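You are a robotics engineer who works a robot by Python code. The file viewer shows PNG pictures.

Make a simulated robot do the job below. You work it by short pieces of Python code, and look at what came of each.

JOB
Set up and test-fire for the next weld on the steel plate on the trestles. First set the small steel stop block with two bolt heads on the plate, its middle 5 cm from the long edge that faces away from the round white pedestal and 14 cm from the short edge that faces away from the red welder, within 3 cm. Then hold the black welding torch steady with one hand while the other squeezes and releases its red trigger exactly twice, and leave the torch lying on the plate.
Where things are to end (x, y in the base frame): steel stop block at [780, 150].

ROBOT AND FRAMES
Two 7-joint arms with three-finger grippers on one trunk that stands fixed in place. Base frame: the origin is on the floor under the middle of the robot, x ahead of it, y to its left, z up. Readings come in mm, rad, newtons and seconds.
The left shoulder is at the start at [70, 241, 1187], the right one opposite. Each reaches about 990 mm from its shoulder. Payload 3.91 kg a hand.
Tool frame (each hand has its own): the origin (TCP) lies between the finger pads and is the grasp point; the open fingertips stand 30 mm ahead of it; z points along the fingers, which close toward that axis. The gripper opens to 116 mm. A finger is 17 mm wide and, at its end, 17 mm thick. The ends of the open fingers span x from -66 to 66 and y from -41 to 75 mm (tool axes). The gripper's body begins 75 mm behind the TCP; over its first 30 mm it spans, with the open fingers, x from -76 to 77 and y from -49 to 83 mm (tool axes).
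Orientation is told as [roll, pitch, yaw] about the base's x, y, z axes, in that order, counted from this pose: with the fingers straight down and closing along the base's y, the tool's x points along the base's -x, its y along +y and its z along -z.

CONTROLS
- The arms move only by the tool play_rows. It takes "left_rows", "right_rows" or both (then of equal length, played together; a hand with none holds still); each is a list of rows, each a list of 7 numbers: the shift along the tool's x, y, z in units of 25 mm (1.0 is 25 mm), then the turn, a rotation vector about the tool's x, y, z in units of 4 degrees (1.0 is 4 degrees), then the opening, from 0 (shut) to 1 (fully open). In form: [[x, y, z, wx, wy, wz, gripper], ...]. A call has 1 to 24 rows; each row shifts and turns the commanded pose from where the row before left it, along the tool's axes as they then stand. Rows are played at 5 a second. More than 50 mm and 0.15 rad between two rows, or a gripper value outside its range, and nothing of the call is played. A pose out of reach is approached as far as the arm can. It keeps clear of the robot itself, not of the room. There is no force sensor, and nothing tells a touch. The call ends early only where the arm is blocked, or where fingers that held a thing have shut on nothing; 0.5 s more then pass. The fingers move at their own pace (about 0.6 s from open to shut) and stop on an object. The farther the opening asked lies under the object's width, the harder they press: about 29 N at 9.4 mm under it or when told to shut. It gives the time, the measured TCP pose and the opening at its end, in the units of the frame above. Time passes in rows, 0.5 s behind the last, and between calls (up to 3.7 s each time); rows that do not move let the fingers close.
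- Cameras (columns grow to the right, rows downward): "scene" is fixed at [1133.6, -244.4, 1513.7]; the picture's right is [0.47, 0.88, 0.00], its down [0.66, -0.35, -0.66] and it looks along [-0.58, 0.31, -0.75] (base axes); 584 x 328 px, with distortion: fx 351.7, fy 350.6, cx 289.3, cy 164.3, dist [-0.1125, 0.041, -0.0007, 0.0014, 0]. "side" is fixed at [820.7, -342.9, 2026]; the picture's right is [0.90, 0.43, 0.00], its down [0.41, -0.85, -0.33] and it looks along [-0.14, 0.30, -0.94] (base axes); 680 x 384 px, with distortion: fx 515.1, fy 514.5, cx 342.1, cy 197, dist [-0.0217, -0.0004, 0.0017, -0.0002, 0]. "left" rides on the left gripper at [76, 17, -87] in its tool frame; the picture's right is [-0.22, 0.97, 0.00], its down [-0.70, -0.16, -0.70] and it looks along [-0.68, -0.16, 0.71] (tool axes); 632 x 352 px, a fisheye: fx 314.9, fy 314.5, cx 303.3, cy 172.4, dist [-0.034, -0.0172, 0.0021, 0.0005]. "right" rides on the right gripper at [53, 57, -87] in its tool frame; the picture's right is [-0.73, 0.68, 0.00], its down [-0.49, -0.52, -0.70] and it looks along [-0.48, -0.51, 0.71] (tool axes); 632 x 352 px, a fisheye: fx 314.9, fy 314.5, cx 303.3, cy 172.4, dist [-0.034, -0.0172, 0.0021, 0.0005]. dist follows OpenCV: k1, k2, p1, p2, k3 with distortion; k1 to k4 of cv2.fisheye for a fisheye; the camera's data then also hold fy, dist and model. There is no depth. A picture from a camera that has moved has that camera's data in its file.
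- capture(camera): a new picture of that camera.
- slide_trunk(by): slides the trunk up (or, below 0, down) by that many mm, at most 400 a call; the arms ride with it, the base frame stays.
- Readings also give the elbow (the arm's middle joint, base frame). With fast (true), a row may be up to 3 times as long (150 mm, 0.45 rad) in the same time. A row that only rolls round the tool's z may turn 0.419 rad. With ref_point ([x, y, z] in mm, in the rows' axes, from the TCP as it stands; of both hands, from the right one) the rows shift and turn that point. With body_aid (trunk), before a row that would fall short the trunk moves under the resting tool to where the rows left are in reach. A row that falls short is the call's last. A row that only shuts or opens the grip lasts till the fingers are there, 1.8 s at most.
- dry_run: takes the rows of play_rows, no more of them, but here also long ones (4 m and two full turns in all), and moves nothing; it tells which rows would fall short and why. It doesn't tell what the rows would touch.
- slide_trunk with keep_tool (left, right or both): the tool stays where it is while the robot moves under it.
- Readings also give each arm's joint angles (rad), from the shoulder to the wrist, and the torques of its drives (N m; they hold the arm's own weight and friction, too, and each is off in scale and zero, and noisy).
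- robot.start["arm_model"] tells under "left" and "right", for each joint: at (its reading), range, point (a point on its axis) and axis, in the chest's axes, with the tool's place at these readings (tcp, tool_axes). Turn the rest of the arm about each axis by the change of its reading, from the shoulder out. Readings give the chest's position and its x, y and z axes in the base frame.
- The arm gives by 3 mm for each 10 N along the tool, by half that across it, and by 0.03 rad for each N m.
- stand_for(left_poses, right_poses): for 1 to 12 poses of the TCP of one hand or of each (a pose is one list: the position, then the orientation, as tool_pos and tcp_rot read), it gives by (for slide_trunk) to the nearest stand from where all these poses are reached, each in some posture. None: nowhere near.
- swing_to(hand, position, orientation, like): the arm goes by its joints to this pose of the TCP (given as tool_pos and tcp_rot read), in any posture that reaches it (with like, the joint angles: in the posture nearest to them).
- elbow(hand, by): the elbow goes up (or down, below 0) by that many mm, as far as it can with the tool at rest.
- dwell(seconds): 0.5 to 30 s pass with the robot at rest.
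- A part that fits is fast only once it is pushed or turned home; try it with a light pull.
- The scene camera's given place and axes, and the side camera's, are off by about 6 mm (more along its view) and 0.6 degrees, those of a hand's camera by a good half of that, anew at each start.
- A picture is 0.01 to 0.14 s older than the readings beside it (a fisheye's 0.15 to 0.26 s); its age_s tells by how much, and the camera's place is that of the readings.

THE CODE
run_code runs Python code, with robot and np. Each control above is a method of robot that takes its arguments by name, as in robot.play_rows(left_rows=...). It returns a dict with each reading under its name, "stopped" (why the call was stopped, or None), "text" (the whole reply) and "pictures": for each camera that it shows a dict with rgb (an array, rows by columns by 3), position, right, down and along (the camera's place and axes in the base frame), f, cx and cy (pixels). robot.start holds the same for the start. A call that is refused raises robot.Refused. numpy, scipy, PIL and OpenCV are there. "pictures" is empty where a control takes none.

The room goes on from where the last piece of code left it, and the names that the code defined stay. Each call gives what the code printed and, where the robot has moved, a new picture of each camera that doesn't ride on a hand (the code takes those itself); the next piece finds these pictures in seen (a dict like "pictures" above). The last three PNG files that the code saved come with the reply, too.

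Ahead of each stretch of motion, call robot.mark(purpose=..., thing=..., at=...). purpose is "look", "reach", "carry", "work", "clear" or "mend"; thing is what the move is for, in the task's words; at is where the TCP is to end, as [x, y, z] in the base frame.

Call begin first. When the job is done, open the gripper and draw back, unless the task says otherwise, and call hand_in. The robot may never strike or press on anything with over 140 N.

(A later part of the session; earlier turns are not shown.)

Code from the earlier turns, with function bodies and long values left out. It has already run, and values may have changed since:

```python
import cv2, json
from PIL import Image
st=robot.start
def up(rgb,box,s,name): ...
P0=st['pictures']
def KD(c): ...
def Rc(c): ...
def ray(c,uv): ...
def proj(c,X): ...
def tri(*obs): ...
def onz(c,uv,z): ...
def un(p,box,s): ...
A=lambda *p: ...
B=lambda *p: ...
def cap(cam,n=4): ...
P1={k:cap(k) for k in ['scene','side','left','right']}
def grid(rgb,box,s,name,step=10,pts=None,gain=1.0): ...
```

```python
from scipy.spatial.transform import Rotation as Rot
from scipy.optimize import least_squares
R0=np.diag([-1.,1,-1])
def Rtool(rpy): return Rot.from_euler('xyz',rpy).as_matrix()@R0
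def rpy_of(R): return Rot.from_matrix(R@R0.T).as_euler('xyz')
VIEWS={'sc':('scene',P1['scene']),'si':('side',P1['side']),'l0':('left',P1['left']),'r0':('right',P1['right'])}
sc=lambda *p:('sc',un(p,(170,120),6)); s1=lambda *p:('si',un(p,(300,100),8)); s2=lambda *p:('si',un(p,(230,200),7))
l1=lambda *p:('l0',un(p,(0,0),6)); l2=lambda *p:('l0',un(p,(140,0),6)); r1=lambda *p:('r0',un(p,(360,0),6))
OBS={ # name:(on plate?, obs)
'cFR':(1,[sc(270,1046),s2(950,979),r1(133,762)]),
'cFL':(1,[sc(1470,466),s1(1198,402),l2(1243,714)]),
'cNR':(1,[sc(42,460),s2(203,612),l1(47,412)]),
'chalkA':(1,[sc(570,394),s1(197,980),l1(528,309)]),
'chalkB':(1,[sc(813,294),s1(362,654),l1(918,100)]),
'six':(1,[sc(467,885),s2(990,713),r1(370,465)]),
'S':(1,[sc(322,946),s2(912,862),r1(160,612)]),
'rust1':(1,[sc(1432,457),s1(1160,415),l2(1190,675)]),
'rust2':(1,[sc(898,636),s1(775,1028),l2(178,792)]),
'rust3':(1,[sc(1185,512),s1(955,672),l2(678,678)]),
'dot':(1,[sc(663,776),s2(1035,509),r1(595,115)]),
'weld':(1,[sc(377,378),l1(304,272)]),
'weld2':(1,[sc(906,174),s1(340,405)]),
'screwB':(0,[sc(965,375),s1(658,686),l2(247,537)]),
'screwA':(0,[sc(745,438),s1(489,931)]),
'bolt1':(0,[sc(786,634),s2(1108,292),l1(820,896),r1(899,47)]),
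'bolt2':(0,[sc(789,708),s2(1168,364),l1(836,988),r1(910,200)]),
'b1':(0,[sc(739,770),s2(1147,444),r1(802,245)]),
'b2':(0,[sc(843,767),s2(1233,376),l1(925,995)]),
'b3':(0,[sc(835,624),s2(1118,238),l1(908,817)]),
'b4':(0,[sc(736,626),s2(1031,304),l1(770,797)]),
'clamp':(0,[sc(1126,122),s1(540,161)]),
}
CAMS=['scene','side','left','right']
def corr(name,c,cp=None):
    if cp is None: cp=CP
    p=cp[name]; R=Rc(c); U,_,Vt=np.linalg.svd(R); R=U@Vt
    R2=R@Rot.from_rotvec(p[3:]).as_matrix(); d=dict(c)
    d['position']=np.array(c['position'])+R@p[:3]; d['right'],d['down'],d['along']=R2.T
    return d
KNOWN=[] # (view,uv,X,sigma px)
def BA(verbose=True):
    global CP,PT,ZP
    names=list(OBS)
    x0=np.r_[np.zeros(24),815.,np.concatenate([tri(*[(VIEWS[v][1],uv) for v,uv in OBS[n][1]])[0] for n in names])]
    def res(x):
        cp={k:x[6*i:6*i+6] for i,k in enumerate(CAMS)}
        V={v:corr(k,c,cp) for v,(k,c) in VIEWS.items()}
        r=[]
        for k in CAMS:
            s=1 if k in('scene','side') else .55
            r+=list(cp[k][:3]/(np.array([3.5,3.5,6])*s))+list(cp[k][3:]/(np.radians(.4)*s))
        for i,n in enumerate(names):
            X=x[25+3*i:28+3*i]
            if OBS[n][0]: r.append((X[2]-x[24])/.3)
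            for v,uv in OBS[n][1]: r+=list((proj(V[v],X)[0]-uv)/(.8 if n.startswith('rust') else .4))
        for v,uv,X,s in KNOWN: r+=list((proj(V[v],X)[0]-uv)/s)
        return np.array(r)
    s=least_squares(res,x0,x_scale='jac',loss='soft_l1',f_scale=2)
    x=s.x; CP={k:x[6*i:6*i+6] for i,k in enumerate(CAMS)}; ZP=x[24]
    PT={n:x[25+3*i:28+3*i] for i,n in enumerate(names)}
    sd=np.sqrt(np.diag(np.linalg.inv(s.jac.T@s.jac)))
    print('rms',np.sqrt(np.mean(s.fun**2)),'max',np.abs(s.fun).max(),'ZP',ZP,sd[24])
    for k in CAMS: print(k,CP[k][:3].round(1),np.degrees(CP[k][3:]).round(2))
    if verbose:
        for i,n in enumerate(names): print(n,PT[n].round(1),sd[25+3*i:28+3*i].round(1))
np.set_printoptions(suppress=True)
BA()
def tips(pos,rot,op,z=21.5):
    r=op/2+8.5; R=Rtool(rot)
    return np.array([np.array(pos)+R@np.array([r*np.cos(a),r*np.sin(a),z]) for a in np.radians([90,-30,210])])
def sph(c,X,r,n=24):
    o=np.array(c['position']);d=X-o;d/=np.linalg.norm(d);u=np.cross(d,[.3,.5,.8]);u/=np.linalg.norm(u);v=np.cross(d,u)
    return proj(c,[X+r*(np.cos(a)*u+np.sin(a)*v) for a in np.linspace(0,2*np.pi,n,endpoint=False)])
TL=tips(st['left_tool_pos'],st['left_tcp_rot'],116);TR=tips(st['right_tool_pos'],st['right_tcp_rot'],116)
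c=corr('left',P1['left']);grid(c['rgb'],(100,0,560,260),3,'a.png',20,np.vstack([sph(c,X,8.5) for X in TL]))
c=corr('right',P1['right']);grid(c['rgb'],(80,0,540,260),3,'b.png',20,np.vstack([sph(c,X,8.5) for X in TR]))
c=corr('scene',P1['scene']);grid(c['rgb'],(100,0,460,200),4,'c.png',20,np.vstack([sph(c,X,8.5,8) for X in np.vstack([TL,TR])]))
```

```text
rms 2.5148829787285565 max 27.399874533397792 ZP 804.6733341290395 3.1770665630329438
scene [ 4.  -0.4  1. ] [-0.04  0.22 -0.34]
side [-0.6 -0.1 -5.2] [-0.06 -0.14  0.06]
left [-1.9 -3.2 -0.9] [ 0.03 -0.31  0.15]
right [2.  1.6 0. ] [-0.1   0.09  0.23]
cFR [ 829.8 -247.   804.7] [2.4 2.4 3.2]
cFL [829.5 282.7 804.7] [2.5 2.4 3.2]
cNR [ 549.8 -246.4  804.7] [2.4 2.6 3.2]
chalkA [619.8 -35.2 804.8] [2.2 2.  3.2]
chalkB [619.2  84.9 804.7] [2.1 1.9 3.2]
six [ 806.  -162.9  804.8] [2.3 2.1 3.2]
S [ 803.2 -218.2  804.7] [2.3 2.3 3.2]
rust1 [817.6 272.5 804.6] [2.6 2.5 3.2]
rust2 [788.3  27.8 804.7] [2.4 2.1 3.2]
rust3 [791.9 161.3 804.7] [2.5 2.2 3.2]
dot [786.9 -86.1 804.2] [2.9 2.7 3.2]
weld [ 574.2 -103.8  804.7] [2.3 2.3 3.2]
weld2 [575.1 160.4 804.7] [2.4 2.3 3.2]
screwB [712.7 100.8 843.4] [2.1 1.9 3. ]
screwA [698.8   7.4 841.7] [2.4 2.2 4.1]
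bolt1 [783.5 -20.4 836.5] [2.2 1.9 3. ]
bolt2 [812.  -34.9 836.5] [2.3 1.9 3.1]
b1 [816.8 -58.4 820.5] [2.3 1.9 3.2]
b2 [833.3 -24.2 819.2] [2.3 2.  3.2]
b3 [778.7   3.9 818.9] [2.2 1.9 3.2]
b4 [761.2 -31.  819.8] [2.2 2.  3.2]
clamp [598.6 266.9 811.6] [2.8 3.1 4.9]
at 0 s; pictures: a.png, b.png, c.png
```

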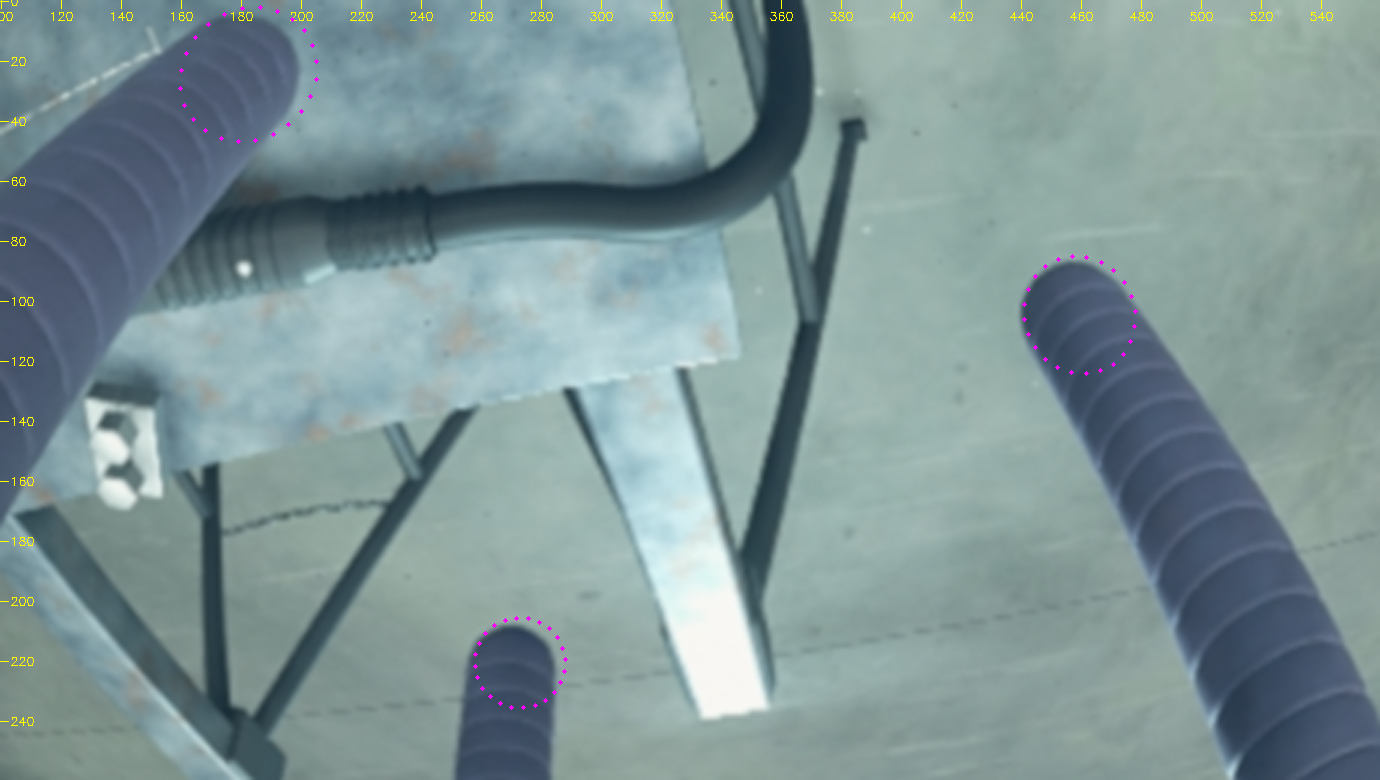

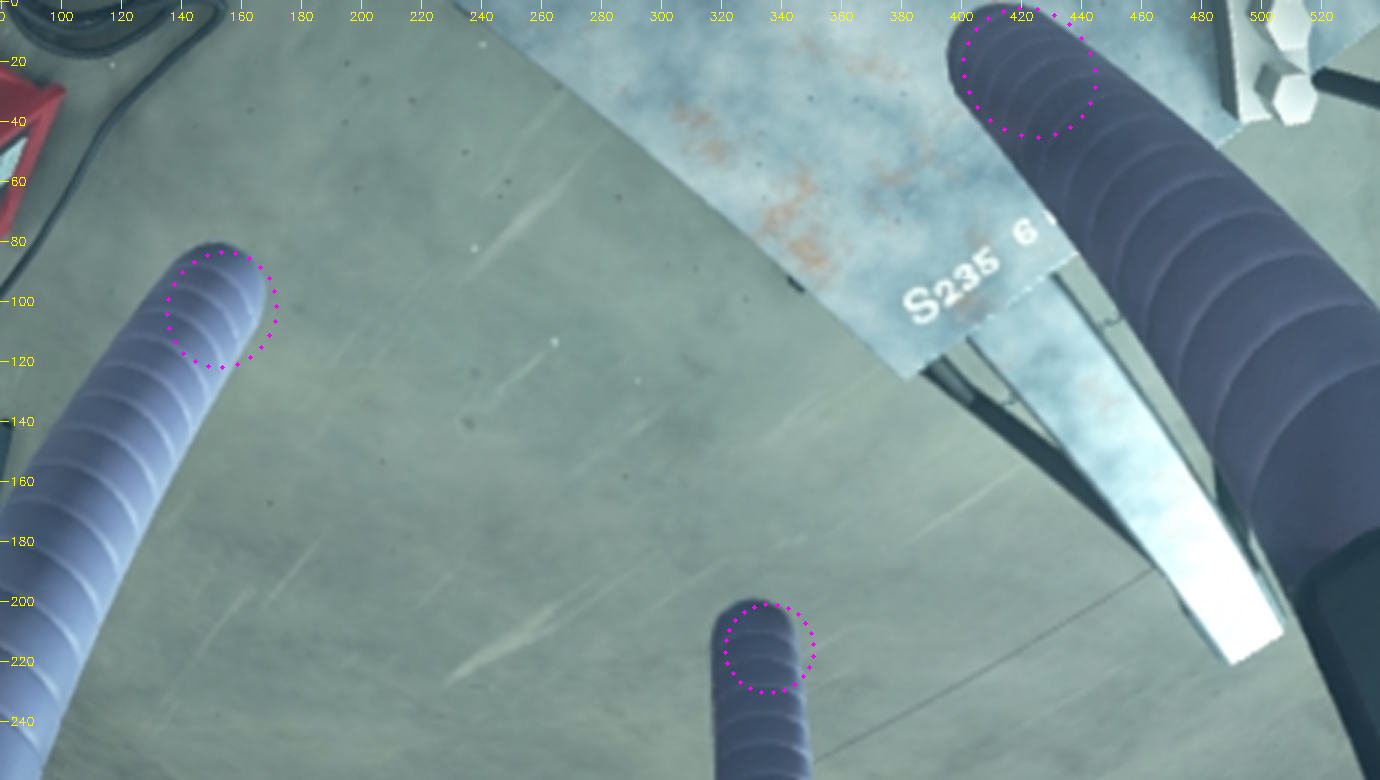

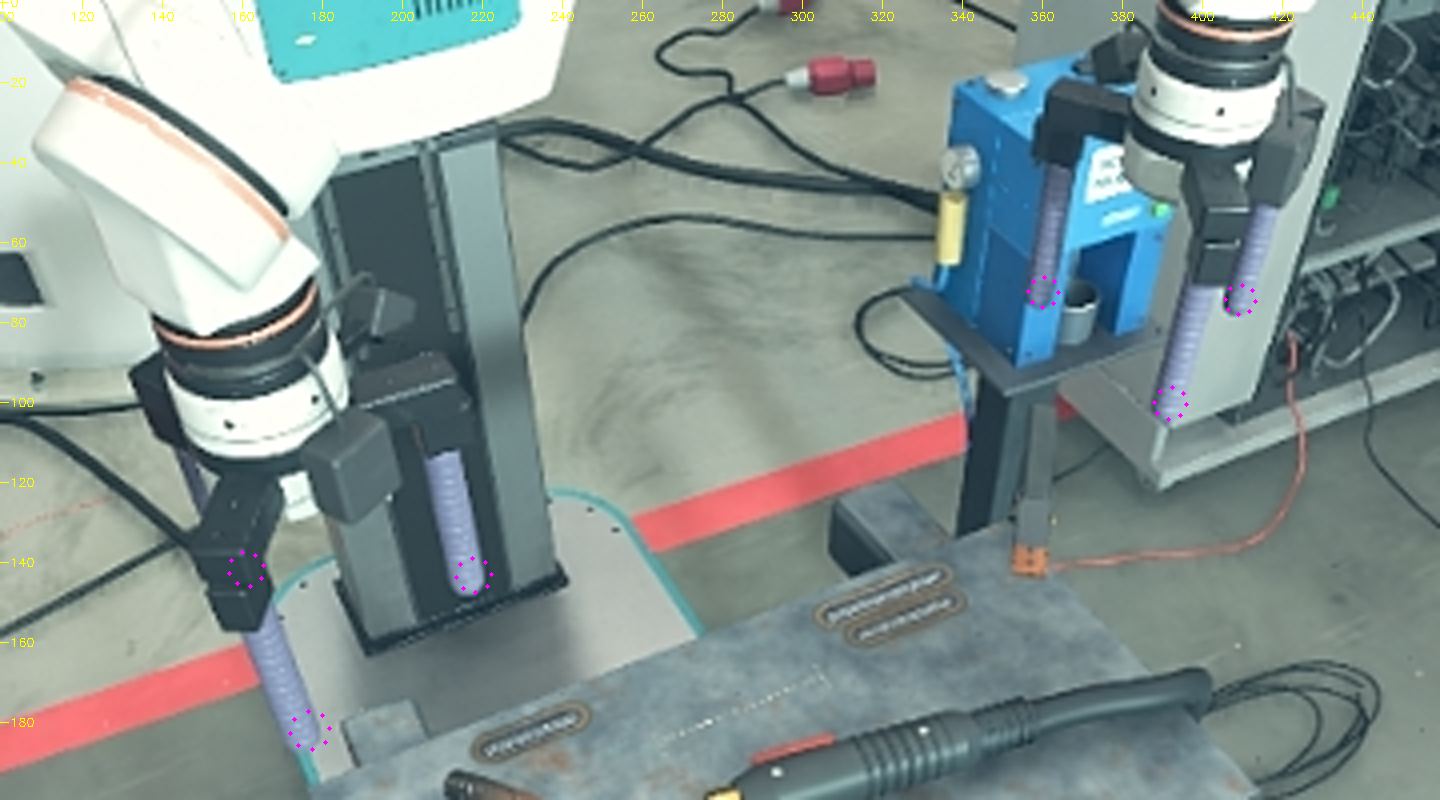

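```python
OBS['dot']=(1,[sc(663,776),s2(934,416),r1(595,115)])
KNOWN=[('l0',un((1071,314),(100,0),3),TL[0],1),('l0',un((238,77),(100,0),3),TL[1],1),('l0',un((512,666),(100,0),3),TL[2],1),
('r0',un((1007,61),(80,0),3),TR[0],1),('r0',un((217,294),(80,0),3),TR[1],1),('r0',un((753,639),(80,0),3),TR[2],1),
('sc',un((468,580),(100,0),4),TR[0],.6),('sc',un((304,733),(100,0),4),TR[2],.6),('sc',un((1042,294),(100,0),4),TL[1],.6),('sc',un((1169,405),(100,0),4),TL[2],.6),('sc',un((1240,302),(100,0),4),TL[0],.6),
('si',s1(919,28)[1],TL[2],.6),('si',s2(205,507)[1],TR[1],.6)]
BA()
for v,uv,X,s in KNOWN: print(v,(proj(corr(*VIEWS[v]),X)[0]-uv).round(1))
V={v:corr(*VIEWS[v]) for v in VIEWS}
za=ZP+19
a=PT['screwB']-PT['screwA'];a[2]=0;a/=np.linalg.norm(a);nn=np.array([a[1],-a[0],0]);print('axis',a,np.degrees(np.arctan2(a[1],a[0])))
def tc(X): d=X-PT['screwA'];return np.array([d@a,d@nn,X[2]-ZP]).round(1)
for n,p in [('trigA out',s1(402,922)),('trigB out',s1(497,783)),('trigA in',s1(426,935)),('trigB in',s1(518,797)),('hL1',s1(540,775)),('hR1',s1(620,865)),('hR0',s1(535,985)),('hL2',s1(655,615)),('hR2',s1(742,685)),('srL',s1(688,595)),('srR',s1(752,650)),('endL',s1(745,505)),('endR',s1(822,555)),('brass',s1(437,1040)),
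 ('l top',l2(380,392)),('l bot',l2(380,570)),('l sr top',l2(425,398)),('l sr bot',l2(432,543)),('l end top',l2(605,372)),('l end bot',l2(620,523)),('rib top',l2(200,420)),('rib bot',l2(180,605)),('rib0',l2(70,618)),('cable top',l2(800,370)),('cable bot',l2(800,482))]:
    X=onz(V[p[0]],p[1],za);print(n,X,tc(X))
```

```text
rms 2.806321356599453 max 26.05821677462842 ZP 807.0233985925379 1.0675464799886294
scene [ 6.3 -1.9  3.2] [-0.02  0.19 -0.43]
side [ 0.1 -1.8 -3. ] [-0.05 -0.11 -0.07]
left [-0.5 -3.5 -1. ] [-0.05 -0.32  0.03]
right [ 4.3  4.6 -1.8] [ 0.24  0.18 -0.18]
cFR [ 830.  -243.9  807. ] [0.9 0.8 1.1]
cFL [828.6 283.9 807.1] [0.9 0.9 1.1]
cNR [ 551.2 -243.7  807. ] [1.  1.1 1.1]
chalkA [620.4 -33.1 807.1] [0.8 0.8 1.1]
chalkB [619.6  86.8 807. ] [0.7 0.7 1.1]
six [ 806.  -160.1  807.1] [0.9 0.7 1.1]
S [ 803.4 -215.3  807. ] [0.9 0.8 1.1]
rust1 [816.7 273.8 807. ] [1.3 1.1 1.1]
rust2 [788.1  30.  807. ] [1.2 1.2 1.1]
rust3 [791.4 163.  807. ] [1.2 1.1 1.1]
dot [774.  -75.5 806.9] [1.  0.9 1.1]
weld [ 575.2 -101.3  807. ] [1.  1.1 1.1]
weld2 [575.6 161.7 807. ] [1.2 1.1 1.1]
screwB [712.7 102.7 845.2] [0.7 0.7 1.1]
screwA [699.2   9.2 844.1] [1.3 1.2 2.9]
bolt1 [783.2 -17.9 838.4] [0.7 0.7 1.2]
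bolt2 [811.8 -32.3 838.5] [0.8 0.7 1.2]
b1 [816.6 -55.7 822.1] [0.9 0.8 1.4]
b2 [833.2 -21.9 821.3] [0.9 0.8 1.4]
b3 [778.6   6.1 820.9] [0.8 0.8 1.3]
b4 [761.3 -28.7 821.9] [0.8 0.8 1.3]
clamp [598.8 267.8 814. ] [1.8 2.2 3.5]
l0 [0.2 0.6]
l0 [ 0.1 -0.4]
l0 [-0.  -1.2]
r0 [0.1 0.7]
r0 [-0.4  0.5]
r0 [ 0.5 -0.3]
sc [ 0.3 -0.5]
sc [-0.   0.1]
sc [-0.2 -0. ]
sc [-0.2  0.2]
sc [-0.3  0. ]
si [-0.1 -0.6]
si [ 0.4 -0.2]
axis [0.14281805 0.98974896 0.        ] 81.78905238914669
trigA out [672.2   6.  826. ] [ -7.1 -26.3  19. ]
trigB out [679.4  59.5 826. ] [ 46.9 -26.8  19. ]
trigA in [680.6   5.4 826. ] [ -6.5 -17.9  19. ]
trigB in [687.2  58.2 826. ] [ 46.7 -18.9  19. ]
hL1 [690.3  67.7 826. ] [ 56.6 -17.2  19. ]
hR1 [724.7  51.6 826. ] [45.6 19.2 19. ]
hR0 [717.3   5.4 826. ] [-1.2 18.4 19. ]
hL2 [700.5 131.8 826. ] [121.5 -16.2  19. ]
hR2 [734.7 122.1 826. ] [116.8  19.   19. ]
srL [707.1 142.5 826. ] [133.  -11.2  19. ]
srR [732.8 134.2 826. ] [128.5  15.4  19. ]
endL [710.9 178.5 826. ] [169.2 -12.6  19. ]
endR [739.7 173.3 826. ] [168.2  16.6  19. ]
brass [697.8 -23.2 826. ] [-32.3   3.2  19. ]
l top [698.5 133.  826. ] [122.4 -18.4  19. ]
l bot [737.  116.9 826. ] [111.9  22.   19. ]
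l sr top [702.7 141.4 826. ] [131.3 -15.4  19. ]
l sr bot [734.2 130.3 826. ] [124.8  17.3  19. ]
l end top [707.8 177.9 826. ] [168.2 -15.6  19. ]
l end bot [740.7 169.9 826. ] [164.9  18.1  19. ]
rib top [691.9  93.4 826. ] [ 82.2 -19.3  19. ]
rib bot [731.3  68.7 826. ] [63.4 23.2 19. ]
rib0 [725.8  40.8 826. ] [35.  21.8 19. ]
cable top [717.4 214.2 826. ] [205.4 -11.3  19. ]
cable bot [741.  207.5 826. ] [202.2  13.   19. ]
at 0 s; pictures: none, as the robot has not moved
```

```python
def show_res(th=1):
    V={v:corr(*VIEWS[v]) for v in VIEWS}
    for n in OBS:
        for v,uv in OBS[n][1]:
            e=proj(V[v],PT[n])[0]-uv
            if np.abs(e).max()>th: print(n,v,e.round(1))
show_res()
del OBS['dot']
BA();show_res()
V={v:corr(*VIEWS[v]) for v in VIEWS}
# fit cylinder to silhouette rays of thick part
sil=[s1(540,775),s1(620,865),s1(535,985),s1(655,615),s1(742,685),l2(380,392),l2(380,570),l2(330,397),l2(330,578),l2(30,630),sc(845,392),sc(850,484),sc(770,505),sc(1010,345),sc(1020,432)]
def cres(p,sil):
    o=np.array([p[0],0,p[1]]);d=np.array([p[2],1,0]);d/=np.linalg.norm(d);r=[]
    for v,uv in sil:
        c,e=ray(V[v],uv);n=np.cross(d,e);n/=np.linalg.norm(n);r.append(abs((c-o)@n)-p[3])
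    return r
s=least_squares(cres,[699,826,.144,19],args=(sil,));print(s.x,np.round(s.fun,1))
```

```text
dot sc [-3.9 -9.2]
dot si [10.4  4.8]
rms 0.5207174341921013 max 2.3274177222785966 ZP 807.3152053671049 1.0654155470078035
scene [ 6.3 -1.5  3.2] [ 0.01  0.19 -0.43]
side [ 0.2 -1.3 -2.7] [-0.01 -0.13 -0.04]
left [-0.4 -3.5 -1. ] [-0.05 -0.34  0.03]
right [ 4.3  4.5 -1.7] [ 0.2   0.16 -0.22]
cFR [ 829.9 -243.9  807.3] [0.9 0.8 1.1]
cFL [828.4 283.8 807.3] [0.9 0.9 1.1]
cNR [ 551.  -243.5  807.3] [1.  1.1 1.1]
chalkA [620.3 -32.9 807.4] [0.8 0.8 1.1]
chalkB [619.5  86.9 807.3] [0.7 0.7 1.1]
six [ 805.8 -160.2  807.3] [0.9 0.7 1.1]
S [ 803.2 -215.3  807.3] [0.9 0.8 1.1]
rust1 [816.6 273.7 807.3] [1.3 1.1 1.1]
rust2 [787.9  30.  807.3] [1.2 1.2 1.1]
rust3 [791.2 163.  807.3] [1.2 1.1 1.1]
weld [ 575.1 -101.2  807.3] [1.  1.1 1.1]
weld2 [575.5 161.8 807.3] [1.2 1.1 1.1]
screwB [712.6 102.7 845.4] [0.7 0.7 1.1]
screwA [698.9   9.5 843.7] [1.3 1.2 2.9]
bolt1 [783.1 -18.  838.4] [0.7 0.7 1.2]
bolt2 [811.6 -32.4 838.4] [0.8 0.7 1.2]
b1 [816.4 -55.7 822.1] [0.8 0.8 1.4]
b2 [833.  -21.8 821.4] [0.9 0.8 1.4]
b3 [778.5   6.2 821. ] [0.8 0.8 1.3]
b4 [761.2 -28.7 822. ] [0.8 0.8 1.3]
clamp [598.6 268.  813.9] [1.8 2.2 3.5]
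[698.80701792 826.78775498   0.14509094  18.04614455] [ 0.1 -0.1 -0.9 -0.9 -0.4  0.2  0.1  0.9  0.3  1.  -0.3  0.7 -0.2  0.
 -0.4]
at 0 s; pictures: none, as the robot has not moved
```

```python
from scipy.spatial.transform import Slerp
from scipy.interpolate import BSpline
def pose(r,h): return np.array(r[h+'_tool_pos'],float),Rtool(r[h+'_tcp_rot'])
def Ry(psi): return Rtool([0,0,np.radians(psi)])
def to_rows(p,R,seq):
    rows=[]
    for q,Q,g in seq:
        rows.append([float(v) for v in np.r_[R.T@(q-p)/25,np.degrees(Rot.from_matrix(R.T@Q).as_rotvec())/4,np.clip(g/116,0,1)]]);p,R=q,Q
    return rows
def curve(ctrl,n):
    ctrl=np.array(ctrl,float);k=min(2,len(ctrl)-1);m=len(ctrl)
    t=np.r_[np.zeros(k),np.linspace(0,1,m-k+1),np.ones(k)]
    X=BSpline(t,ctrl,k)(np.linspace(0,1,600));L=np.r_[0,np.cumsum(np.linalg.norm(np.diff(X,axis=0),axis=1))]
    u=(1-np.cos(np.pi*np.arange(1,n+1)/n))/2
    return np.array([np.interp(u*L[-1],L,X[:,i]) for i in range(3)]).T,u
def path(ctrl,Ra,Rb,ga,gb,n,rs=(0,1),gs=(0,1)):
    X,u=curve(ctrl,n);S=Slerp([0,1],Rot.from_matrix([Ra,Rb]))
    f=lambda u,s:np.clip((u-s[0])/(s[1]-s[0]),0,1)
    return [(X[i],S(f(u[i],rs)).as_matrix(),ga+(gb-ga)*f(u[i],gs)) for i in range(n)]
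ax=np.array([.1451,1,0]);ax/=np.linalg.norm(ax);nx=np.array([ax[1],-ax[0],0]);ez=np.array([0,0,1.])
O=np.array([698.8+.1451*9.3,9.3,ZP])
def T(s,n,h): return O+s*ax+n*nx+h*ez
def tc(X): d=np.array(X)-O; return np.array([d@ax,d@nx,d@ez]).T.round(1)
def lean(R,la,ln=0):  # body leans toward +a by la, toward +n by ln
    return Rot.from_rotvec(np.radians(-la*nx+ln*ax)).as_matrix()@R
pl,Rl=pose(st,'left');pr,Rr=pose(st,'right')
for la,lb,sL,sR in [(18,-18,95,20),(10,-10,95,20),(0,0,95,20),(0,0,40,20)]:
    RL=lean(Ry(22),la);RR=lean(Ry(82),lb)
    qL=T(sL,-9,19)-21.5*RL[:,2];qR=T(sR,7,19)-21.5*RR[:,2]
    d=robot.dry_run(left_rows=to_rows(pl,Rl,[(qL,RL,54),(qL,RL,54)]),right_rows=to_rows(pr,Rr,[(qR-80*RR[:,2],RR,80),(qR,RR,80)]))
    print(la,lb,sL,sR,d['text'])
print(d.keys())
# gripper extras
def tl(X,h): p,R=pose(st,h); return (R.T@(X-p)).round(0)
z4=lambda *p:un(p,(100,0),4)
print(tl(tri((V['sc'],z4(350,445)),(V['si'],s2(565,360)[1]))[0],'right'),tri((V['sc'],z4(350,445)),(V['si'],s2(565,360)[1])))
grid(P1['scene']['rgb'],(100,10,240,200),6,'a.png')
grid(P1['side']['rgb'],(345,0,455,115),9,'b.png')
```

```text
18 -18 95 20 every row is in reach
10 -10 95 20 every row is in reach
0 0 95 20 left hand would fall short: row 1 (row 1: the arm would meet the other arm; short by 11.0 mm and 0.017 rad; another posture of the arm reaches the last pose; with body_aid the robot looks for a place from which the rows are in reach)
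right hand would fall short: row 1 (row 1: the arm would meet the other arm; short by 10.0 mm and 0.052 rad; another posture of the arm reaches the last pose; with body_aid the robot looks for a place from which the rows are in reach)
0 0 40 20 left hand would fall short: row 1 (row 1: the arm would meet the other arm; short by 43.0 mm and 0.052 rad; another posture of the arm reaches the last pose; with body_aid the robot looks for a place from which the rows are in reach)
right hand would fall short: row 1 (row 1: the arm would meet the other arm; short by 37.0 mm and 0.192 rad; another posture of the arm reaches the last pose; with body_aid the robot looks for a place from which the rows are in reach)
dict_keys(['stopped', 'text', 'left hand would fall short', 'right hand would fall short', 'pictures'])
[ -34.   23. -106.] (array([ 678.5, -178.3, 1152.2]), [0.5, 0.5])
at 0 s; pictures: scene, side, a.png, b.png
```

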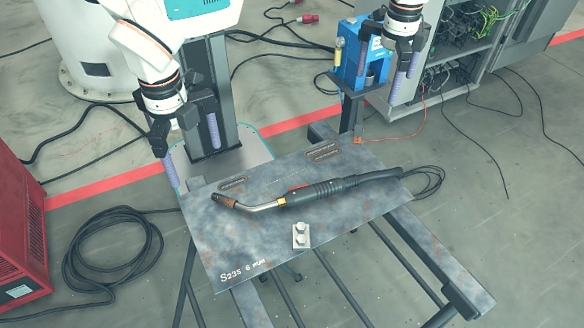

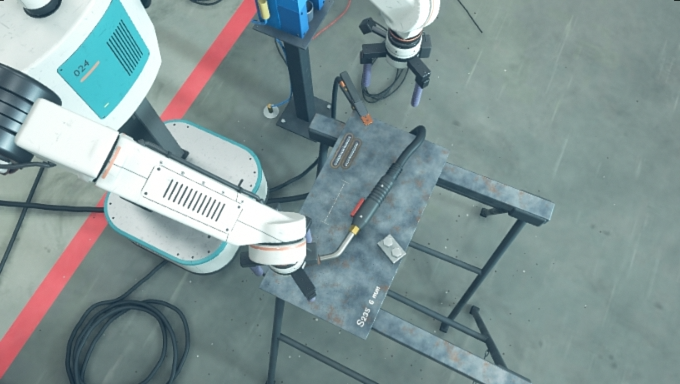

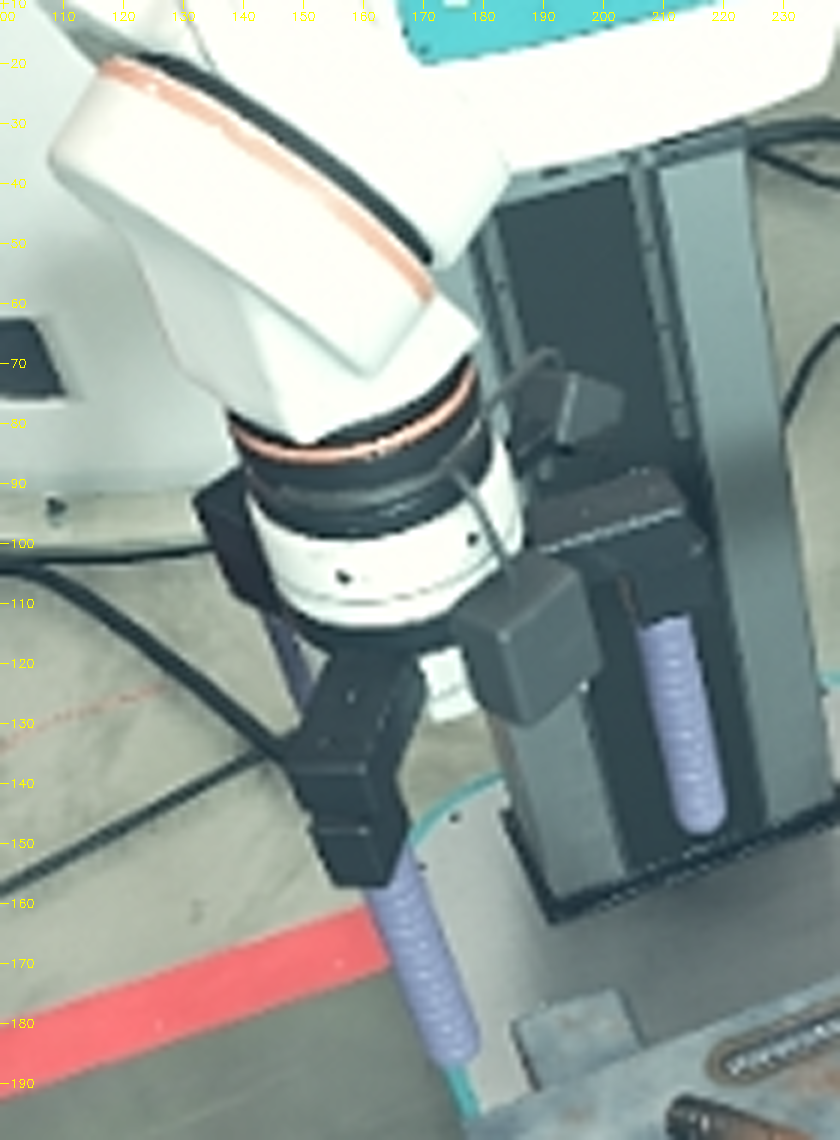

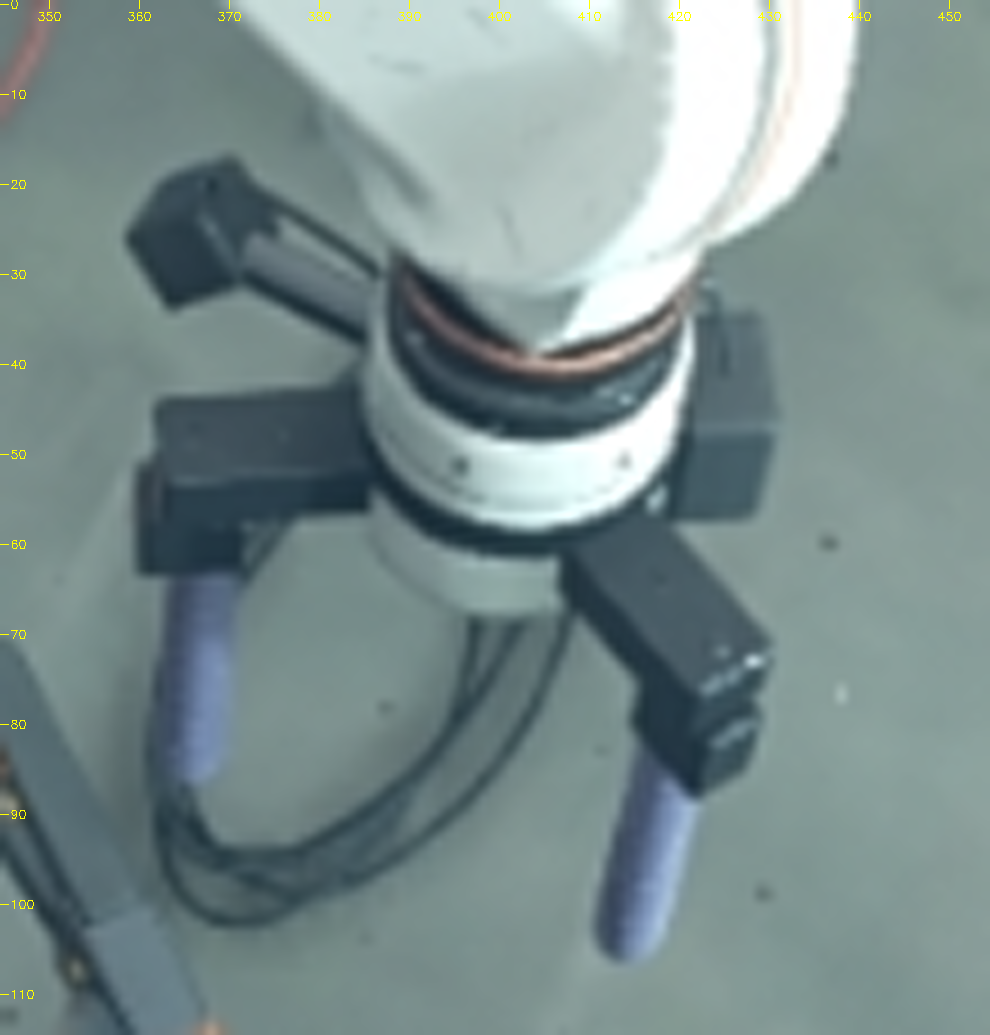

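```python
bc=np.mean([PT[k] for k in['b1','b2','b3','b4','bolt1','bolt2']],0)
u=(PT['b1']+PT['b2']-PT['b3']-PT['b4']);u[2]=0;u/=np.linalg.norm(u);byaw=np.degrees(np.arctan2(u[1],u[0]));print(bc,byaw)
G=bc+6.8*u;G[2]=ZP+32.5;RG=Ry(byaw+30)
H=G+[0,0,50]
seq=path([pl,H+[-10,20,95],H],Rl,RG,116,78,15)
rows=to_rows(pl,Rl,seq);print(np.linalg.norm(np.array(rows)[:,:3],axis=1).max()*25)
d=robot.dry_run(left_rows=to_rows(pl,Rl,seq+[(G,RG,78),(H,RG,40),(np.array([792,152,G[2]]),Ry(30),40)]));print(d['text'])
if 'every row is in reach' in d['text']:
    robot.mark(purpose='reach',thing='steel stop block',at=G.tolist())
    r=robot.play_rows(left_rows=rows);print(r['text']);CL=seq[-1]
    c=cap('left');VIEWS['l1']=('left',c);cc=corr('left',c)
    tp=tips(r['left_tool_pos'],r['left_tcp_rot'],r['left_opening'])
    grid(c['rgb'],(120,0,500,260),4,'a.png',20,np.vstack([proj(cc,[PT[k] for k in['b1','b2','b3','b4','bolt1','bolt2','rust2']])]+[sph(cc,X,8) for X in tp]))
```

```text
[797.29835535 -25.0924709  827.23645714] -26.628073368118855
40.274592146735486
left hand would fall short: row 12, 13, 14, 15, 16, 17, 18 (row 12: the arm is stretched; short by 13.0 mm and 0.0 rad; another posture of the arm reaches the last pose; with body_aid the robot looks for a place from which the rows are in reach)
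at 0 s; pictures: scene, side
```

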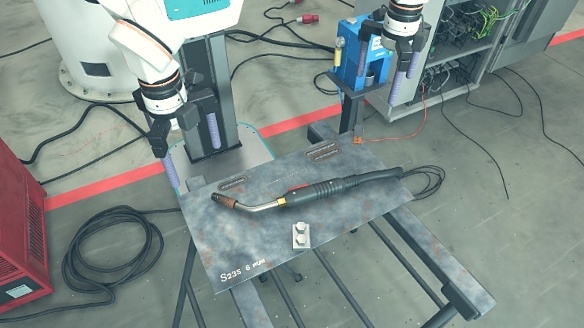

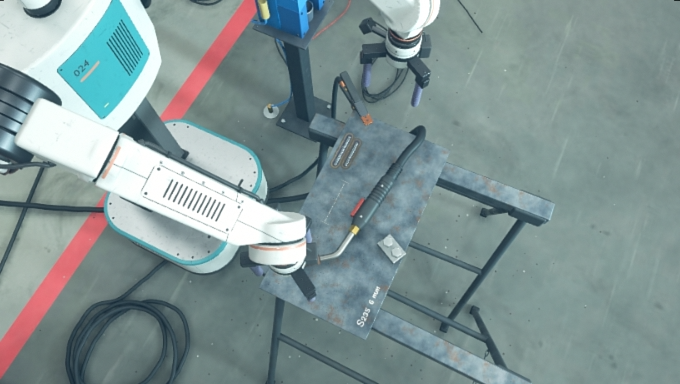

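```python
w=np.array([-u[1],u[0],0])
def blockpose(c,yaw,tilt,inner=False,h=10.4):
    uu=np.array([np.cos(np.radians(yaw)),np.sin(np.radians(yaw)),0]);ww=np.cross(ez,uu)
    R=Rot.from_rotvec(-np.radians(tilt)*ww).as_matrix()@Ry(yaw+(90 if inner else 30))
    t=np.radians(tilt);rr=31.9
    if inner: C=np.array([c[0],c[1],ZP+h+rr*np.sin(t)])-uu*(31+8.4-.7-rr*np.cos(t))
    else: C=np.array([c[0],c[1],ZP+h+rr/2*np.sin(t)])+uu*(31+8.2-.7-rr*np.cos(t))
    return C-21.5*R[:,2],R
for inner in (0,1):
  for dz in (0,70,120):
    for tilt in (3,5,7,9):
        G,RG=blockpose(bc,byaw,tilt,inner)
        d=robot.dry_run(left_rows=to_rows(pl,Rl,[(G+[0,0,dz+50],RG,78),(G+[0,0,dz],RG,78)]));print(inner,dz,tilt,round(np.linalg.norm(G+[0,0,dz]-225*RG[:,2]-[70,241,1187.5])),d['text'][:110])
print(tri((V['sc'],z4(1043,410)),(V['si'],(344.5,72))))
```

```text
0 0 3 778 left hand would fall short: row 1, 2 (row 1: the arm is stretched; short by 12.0 mm and 0.0 rad; no clear post
0 0 5 770 left hand would fall short: row 2 (row 2: the arm is stretched; short by 38.0 mm and 0.0 rad; the last pose is
0 0 7 761 every row is in reach
0 0 9 753 every row is in reach
0 70 3 770 left hand would fall short: row 1, 2 (row 1: the arm is stretched; short by 7.0 mm and 0.0 rad; no clear postu
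0 70 5 762 every row is in reach
0 70 7 753 every row is in reach
0 70 9 745 every row is in reach
0 120 3 768 left hand would fall short: row 1, 2 (row 1: the arm is stretched; short by 9.0 mm and 0.0 rad; no clear postu
0 120 5 760 every row is in reach
0 120 7 751 every row is in reach
0 120 9 743 every row is in reach
1 0 3 765 every row is in reach
1 0 5 756 every row is in reach
1 0 7 748 every row is in reach
1 0 9 739 every row is in reach
1 70 3 757 every row is in reach
1 70 5 748 every row is in reach
1 70 7 739 every row is in reach
1 70 9 731 every row is in reach
1 120 3 755 every row is in reach
1 120 5 746 every row is in reach
1 120 7 738 every row is in reach
1 120 9 729 every row is in reach
(array([488.3, 356. , 841.1]), [2.6, 2.6])
at 0 s; pictures: scene, side
```

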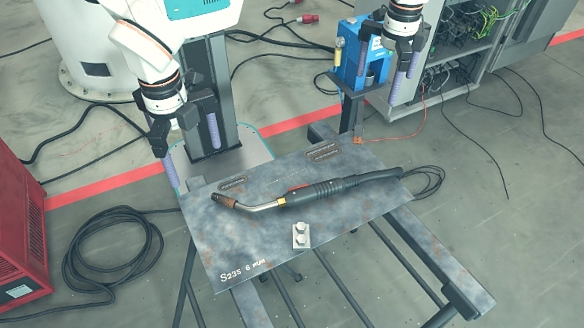

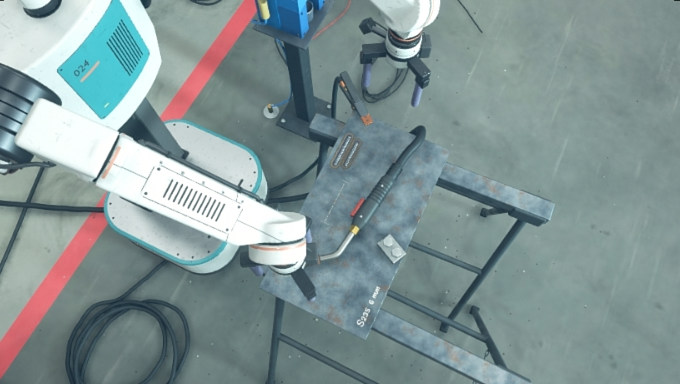

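```python
G,RG=blockpose(bc,byaw,7)
TG=np.array([784,151]);D,RD=blockpose(TG,0,7)
dzv=np.array([0,0,90.])
RL=lean(Ry(22),14);RR=lean(Ry(82),-14);qL=T(95,-9,19)-21.5*RL[:,2];qR=T(20,7,19)-21.5*RR[:,2]
d=robot.dry_run(left_rows=to_rows(pl,Rl,[(G+dzv+50*ez,RG,78),(G+dzv,RG,78),(G+dzv+50*ez,RG,40),(D+dzv,RD,40),(qL+dzv,RL,54),(qL+dzv,RL,54),(qL+dzv,RL,54)]),
  right_rows=to_rows(pr,Rr,[(pr,Rr,116)]*5+[(qR+dzv-80*RR[:,2],RR,80),(qR+dzv,RR,80)]));print(d['text'])
assert 'every row is in reach' in d['text']
robot.mark(purpose='reach',thing='steel stop block',at=G.tolist())
r=robot.slide_trunk(by=-90);print(r['text'])
pl,Rl=pose(r,'left')
H=G+[0,0,50]
seq=path([pl,np.r_[H[:2]+[-10,20],pl[2]],H],Rl,RG,116,78,14)
rows=to_rows(pl,Rl,seq);print(np.linalg.norm(np.array(rows)[:,:3],axis=1).max()*25)
d=robot.dry_run(left_rows=to_rows(pl,Rl,seq+[(G,RG,78)]));print(d['text'])
assert 'every row is in reach' in d['text']
r=robot.play_rows(left_rows=rows);print(r['text']);CL=seq[-1];print(H,rpy_of(RG))
c=cap('left');VIEWS['l1']=('left',c);cc=corr('left',c)
tp=tips(r['left_tool_pos'],r['left_tcp_rot'],r['left_opening'])
grid(c['rgb'],(120,0,500,260),4,'a.png',20,np.vstack([proj(cc,[PT[k] for k in['b1','b2','b3','b4','bolt1','bolt2','rust2']])]+[sph(cc,X,8) for X in tp]))
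```

```text
every row is in reach
clock: 1.7
left_tool_pos: [659.4, 263.3, 982.7]
left_tcp_rot: [0.001, 0.002, 0.001]
left_opening: 116.0
left_joint angles: [2.541, 0.106, 0.052, 1.517, 0.195, -1.208, 0.387]
left_joint torques: [23.43, -2.58, 1.76, -10.58, -0.02, 0.11, -0.02]
left_elbow: [305.2, 278.6, 1385.4]
right_tool_pos: [642.7, -201.4, 958.4]
right_tcp_rot: [0.0, 0.002, 0.002]
right_opening: 116.0
right_joint angles: [2.541, 0.024, 0.117, 1.599, 0.195, -1.11, 0.443]
right_joint torques: [21.44, 0.8, 0.2, -9.76, -0.04, 0.14, -0.06]
right_elbow: [304.8, -245.8, 1385.6]
trunk travel left (down, up): [-634.0, 206.0]
chest position: [3.3, -0.0, 1097.7]
chest axes: [[1.0, 0.0001, -0.0033], [0.0, 1.0, 0.0001], [0.0033, -0.0001, 1.0]]
39.2775911966683
every row is in reach
clock: 5.7
left_tool_pos: [798.8, -25.4, 891.4]
left_tcp_rot: [-0.063, -0.106, 0.063]
left_opening: 78.8
left_joint angles: [1.929, -0.311, 0.168, 0.609, 0.356, -1.388, 0.812]
left_joint torques: [30.56, 3.59, 0.79, -11.77, 0.12, 0.1, 0.1]
left_elbow: [412.3, 123.6, 1187.8]
right_tool_pos: [642.1, -202.6, 956.5]
right_tcp_rot: [0.002, 0.002, 0.002]
right_opening: 116.0
right_joint angles: [2.543, 0.024, 0.115, 1.6, 0.195, -1.108, 0.443]
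right_joint torques: [21.48, 0.8, 0.71, -9.81, 0.04, 0.08, -0.05]
right_elbow: [304.8, -245.8, 1385.6]
left joints allow a turn about the tool's z of: [4.014, -2.094]
trunk travel left (down, up): [-634.0, 206.0]
chest position: [3.5, -2.8, 1096.5]
chest axes: [[1.0, 0.0, -0.0043], [0.0, 1.0, 0.0011], [0.0043, -0.0011, 1.0]]
[801.06860277 -26.9827813  890.99876365] [-0.06131532 -0.10573888  0.06209697]
at 6 s; pictures: scene, side, a.png
```

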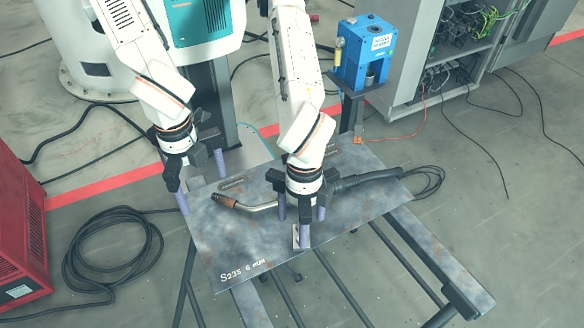

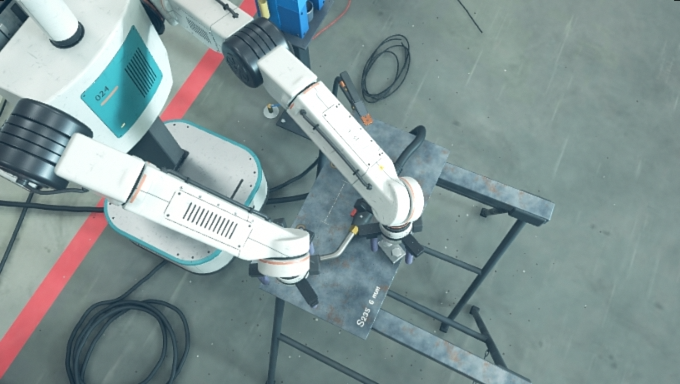

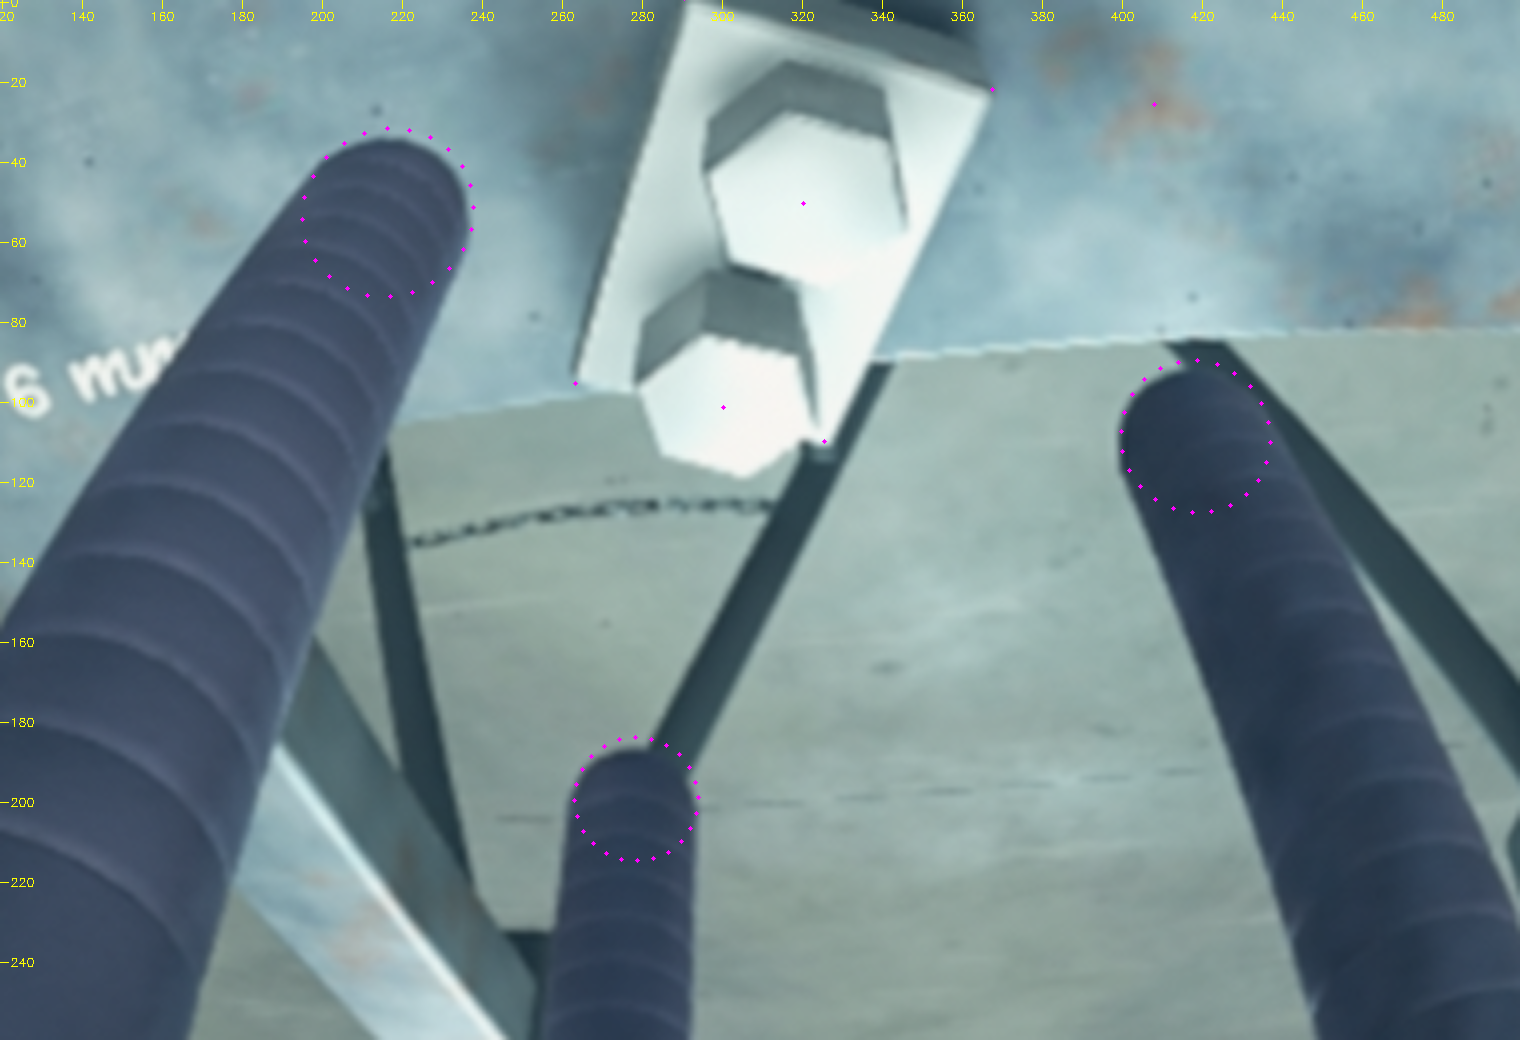

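```python
pl,Rl=pose(r,'left')
seq=path([pl,G],RG,RG,78,68,5)+[(G,RG,68),(G,RG,34),(G,RG,34)]
r=robot.play_rows(left_rows=to_rows(pl,RG,seq));print(r['text'],G)
c=cap('left');cc=corr('left',c);Cgrip=c;rgrip=r
tp=tips(r['left_tool_pos'],r['left_tcp_rot'],r['left_opening']);print(tp-[0,0,ZP])
grid(c['rgb'],(120,0,500,260),3,'a.png',20,np.vstack([proj(cc,[PT[k] for k in['b1','b2','b3','b4','bolt1','bolt2','rust2']])]+[sph(cc,X,8) for X in tp]))
```

```text
clock: 7.9
left_tool_pos: [803.3, -27.0, 839.8]
left_tcp_rot: [-0.063, -0.106, 0.063]
left_opening: 48.3
left_joint angles: [1.827, -0.321, 0.143, 0.553, 0.33, -1.337, 0.794]
left_joint torques: [31.4, 2.65, 0.8, -11.15, 0.1, 0.06, 0.0]
left_elbow: [415.9, 121.4, 1155.1]
right_tool_pos: [642.3, -202.6, 956.4]
right_tcp_rot: [0.002, 0.002, 0.002]
right_opening: 116.0
right_joint angles: [2.543, 0.024, 0.115, 1.6, 0.195, -1.108, 0.443]
right_joint torques: [21.95, 0.63, 0.69, -9.55, 0.01, 0.07, -0.02]
right_elbow: [304.8, -245.8, 1385.6]
left joints allow a turn about the tool's z of: [4.014, -2.269]
trunk travel left (down, up): [-634.0, 206.0]
chest position: [3.7, -2.9, 1096.5]
chest axes: [[1.0, 0.0, -0.0045], [0.0, 1.0, 0.0012], [0.0045, -0.0012, 1.0]] [801.06860277 -26.9827813  840.99876365]
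[[803.81648037   4.32628653   9.10382972]
 [778.50692268 -46.24532849   9.17829021]
 [834.62941325 -42.70492639  15.16152554]]
at 8 s; pictures: scene, side, a.png
```

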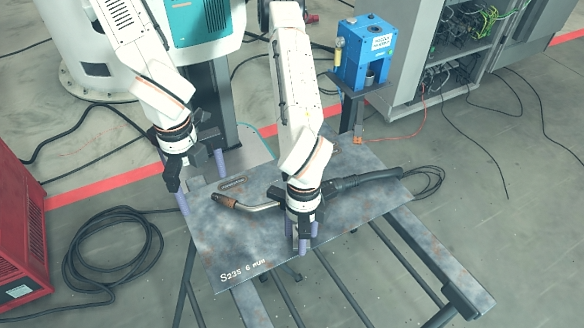

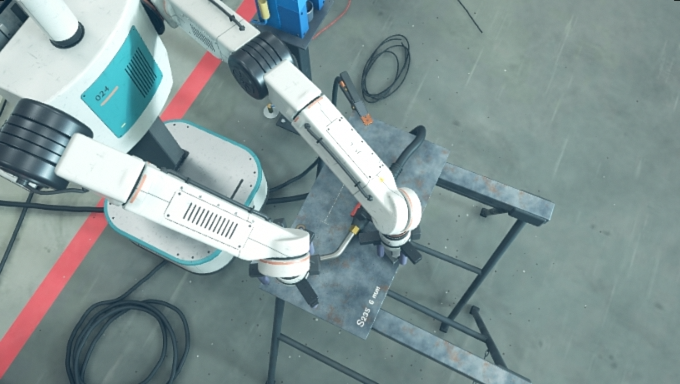

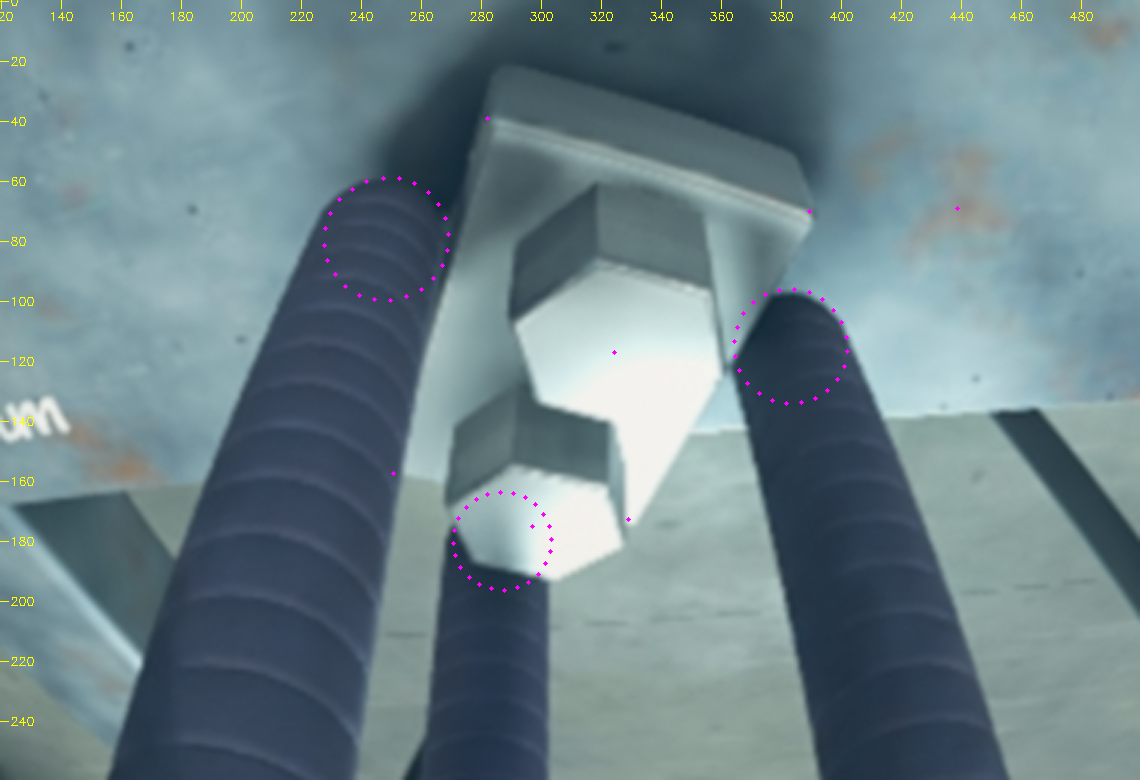

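```python
pl,Rl=pose(r,'left')
bnow=np.r_[bc[:2]+[.7,0],ZP]
Rz=Rot.from_euler('z',-byaw,degrees=True).as_matrix()
D=np.r_[TG,ZP]+Rz@(pl-bnow);RD=Rz@RG;print(D)
seq=path([pl,pl+45*ez,D+55*ez,D+18*ez],RG,RD,34,34,12,rs=(.1,.9))
rows=to_rows(pl,RG,seq)
d=robot.dry_run(left_rows=rows);print(d['text']);assert 'every row is in reach' in d['text']
robot.mark(purpose='carry',thing='steel stop block',at=D.tolist())
r=robot.play_rows(left_rows=rows);print(r['text'])
c=cap('left');cc=corr('left',c)
grid(c['rgb'],(120,0,500,260),3,'a.png',20,proj(cc,[PT[k] for k in['rust1','rust2','rust3','cFL']]+[[829,y,ZP] for y in range(0,280,20)]))
```

```text
[789.59427343 151.67097547 839.8       ]
every row is in reach
clock: 11.2
left_tool_pos: [788.8, 150.7, 859.3]
left_tcp_rot: [-0.064, -0.106, 0.526]
left_opening: 48.3
left_joint angles: [2.096, -0.138, 0.023, 1.044, 0.333, -1.075, 0.922]
left_joint torques: [33.03, 1.31, -0.51, -12.44, 0.05, 0.19, 0.06]
left_elbow: [400.7, 188.7, 1253.5]
right_tool_pos: [642.4, -202.1, 956.4]
right_tcp_rot: [0.0, 0.002, 0.002]
right_opening: 116.0
right_joint angles: [2.543, 0.024, 0.115, 1.602, 0.195, -1.108, 0.443]
right_joint torques: [21.66, 0.87, 0.5, -9.8, 0.04, 0.06, -0.01]
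right_elbow: [304.8, -245.8, 1385.6]
left joints allow a turn about the tool's z of: [4.538, -2.269]
trunk travel left (down, up): [-634.0, 206.0]
chest position: [5.1, -0.3, 1096.9]
chest axes: [[1.0, 0.0, -0.0048], [0.0, 1.0, 0.0005], [0.0048, -0.0005, 1.0]]
at 11 s; pictures: scene, side, a.png
```

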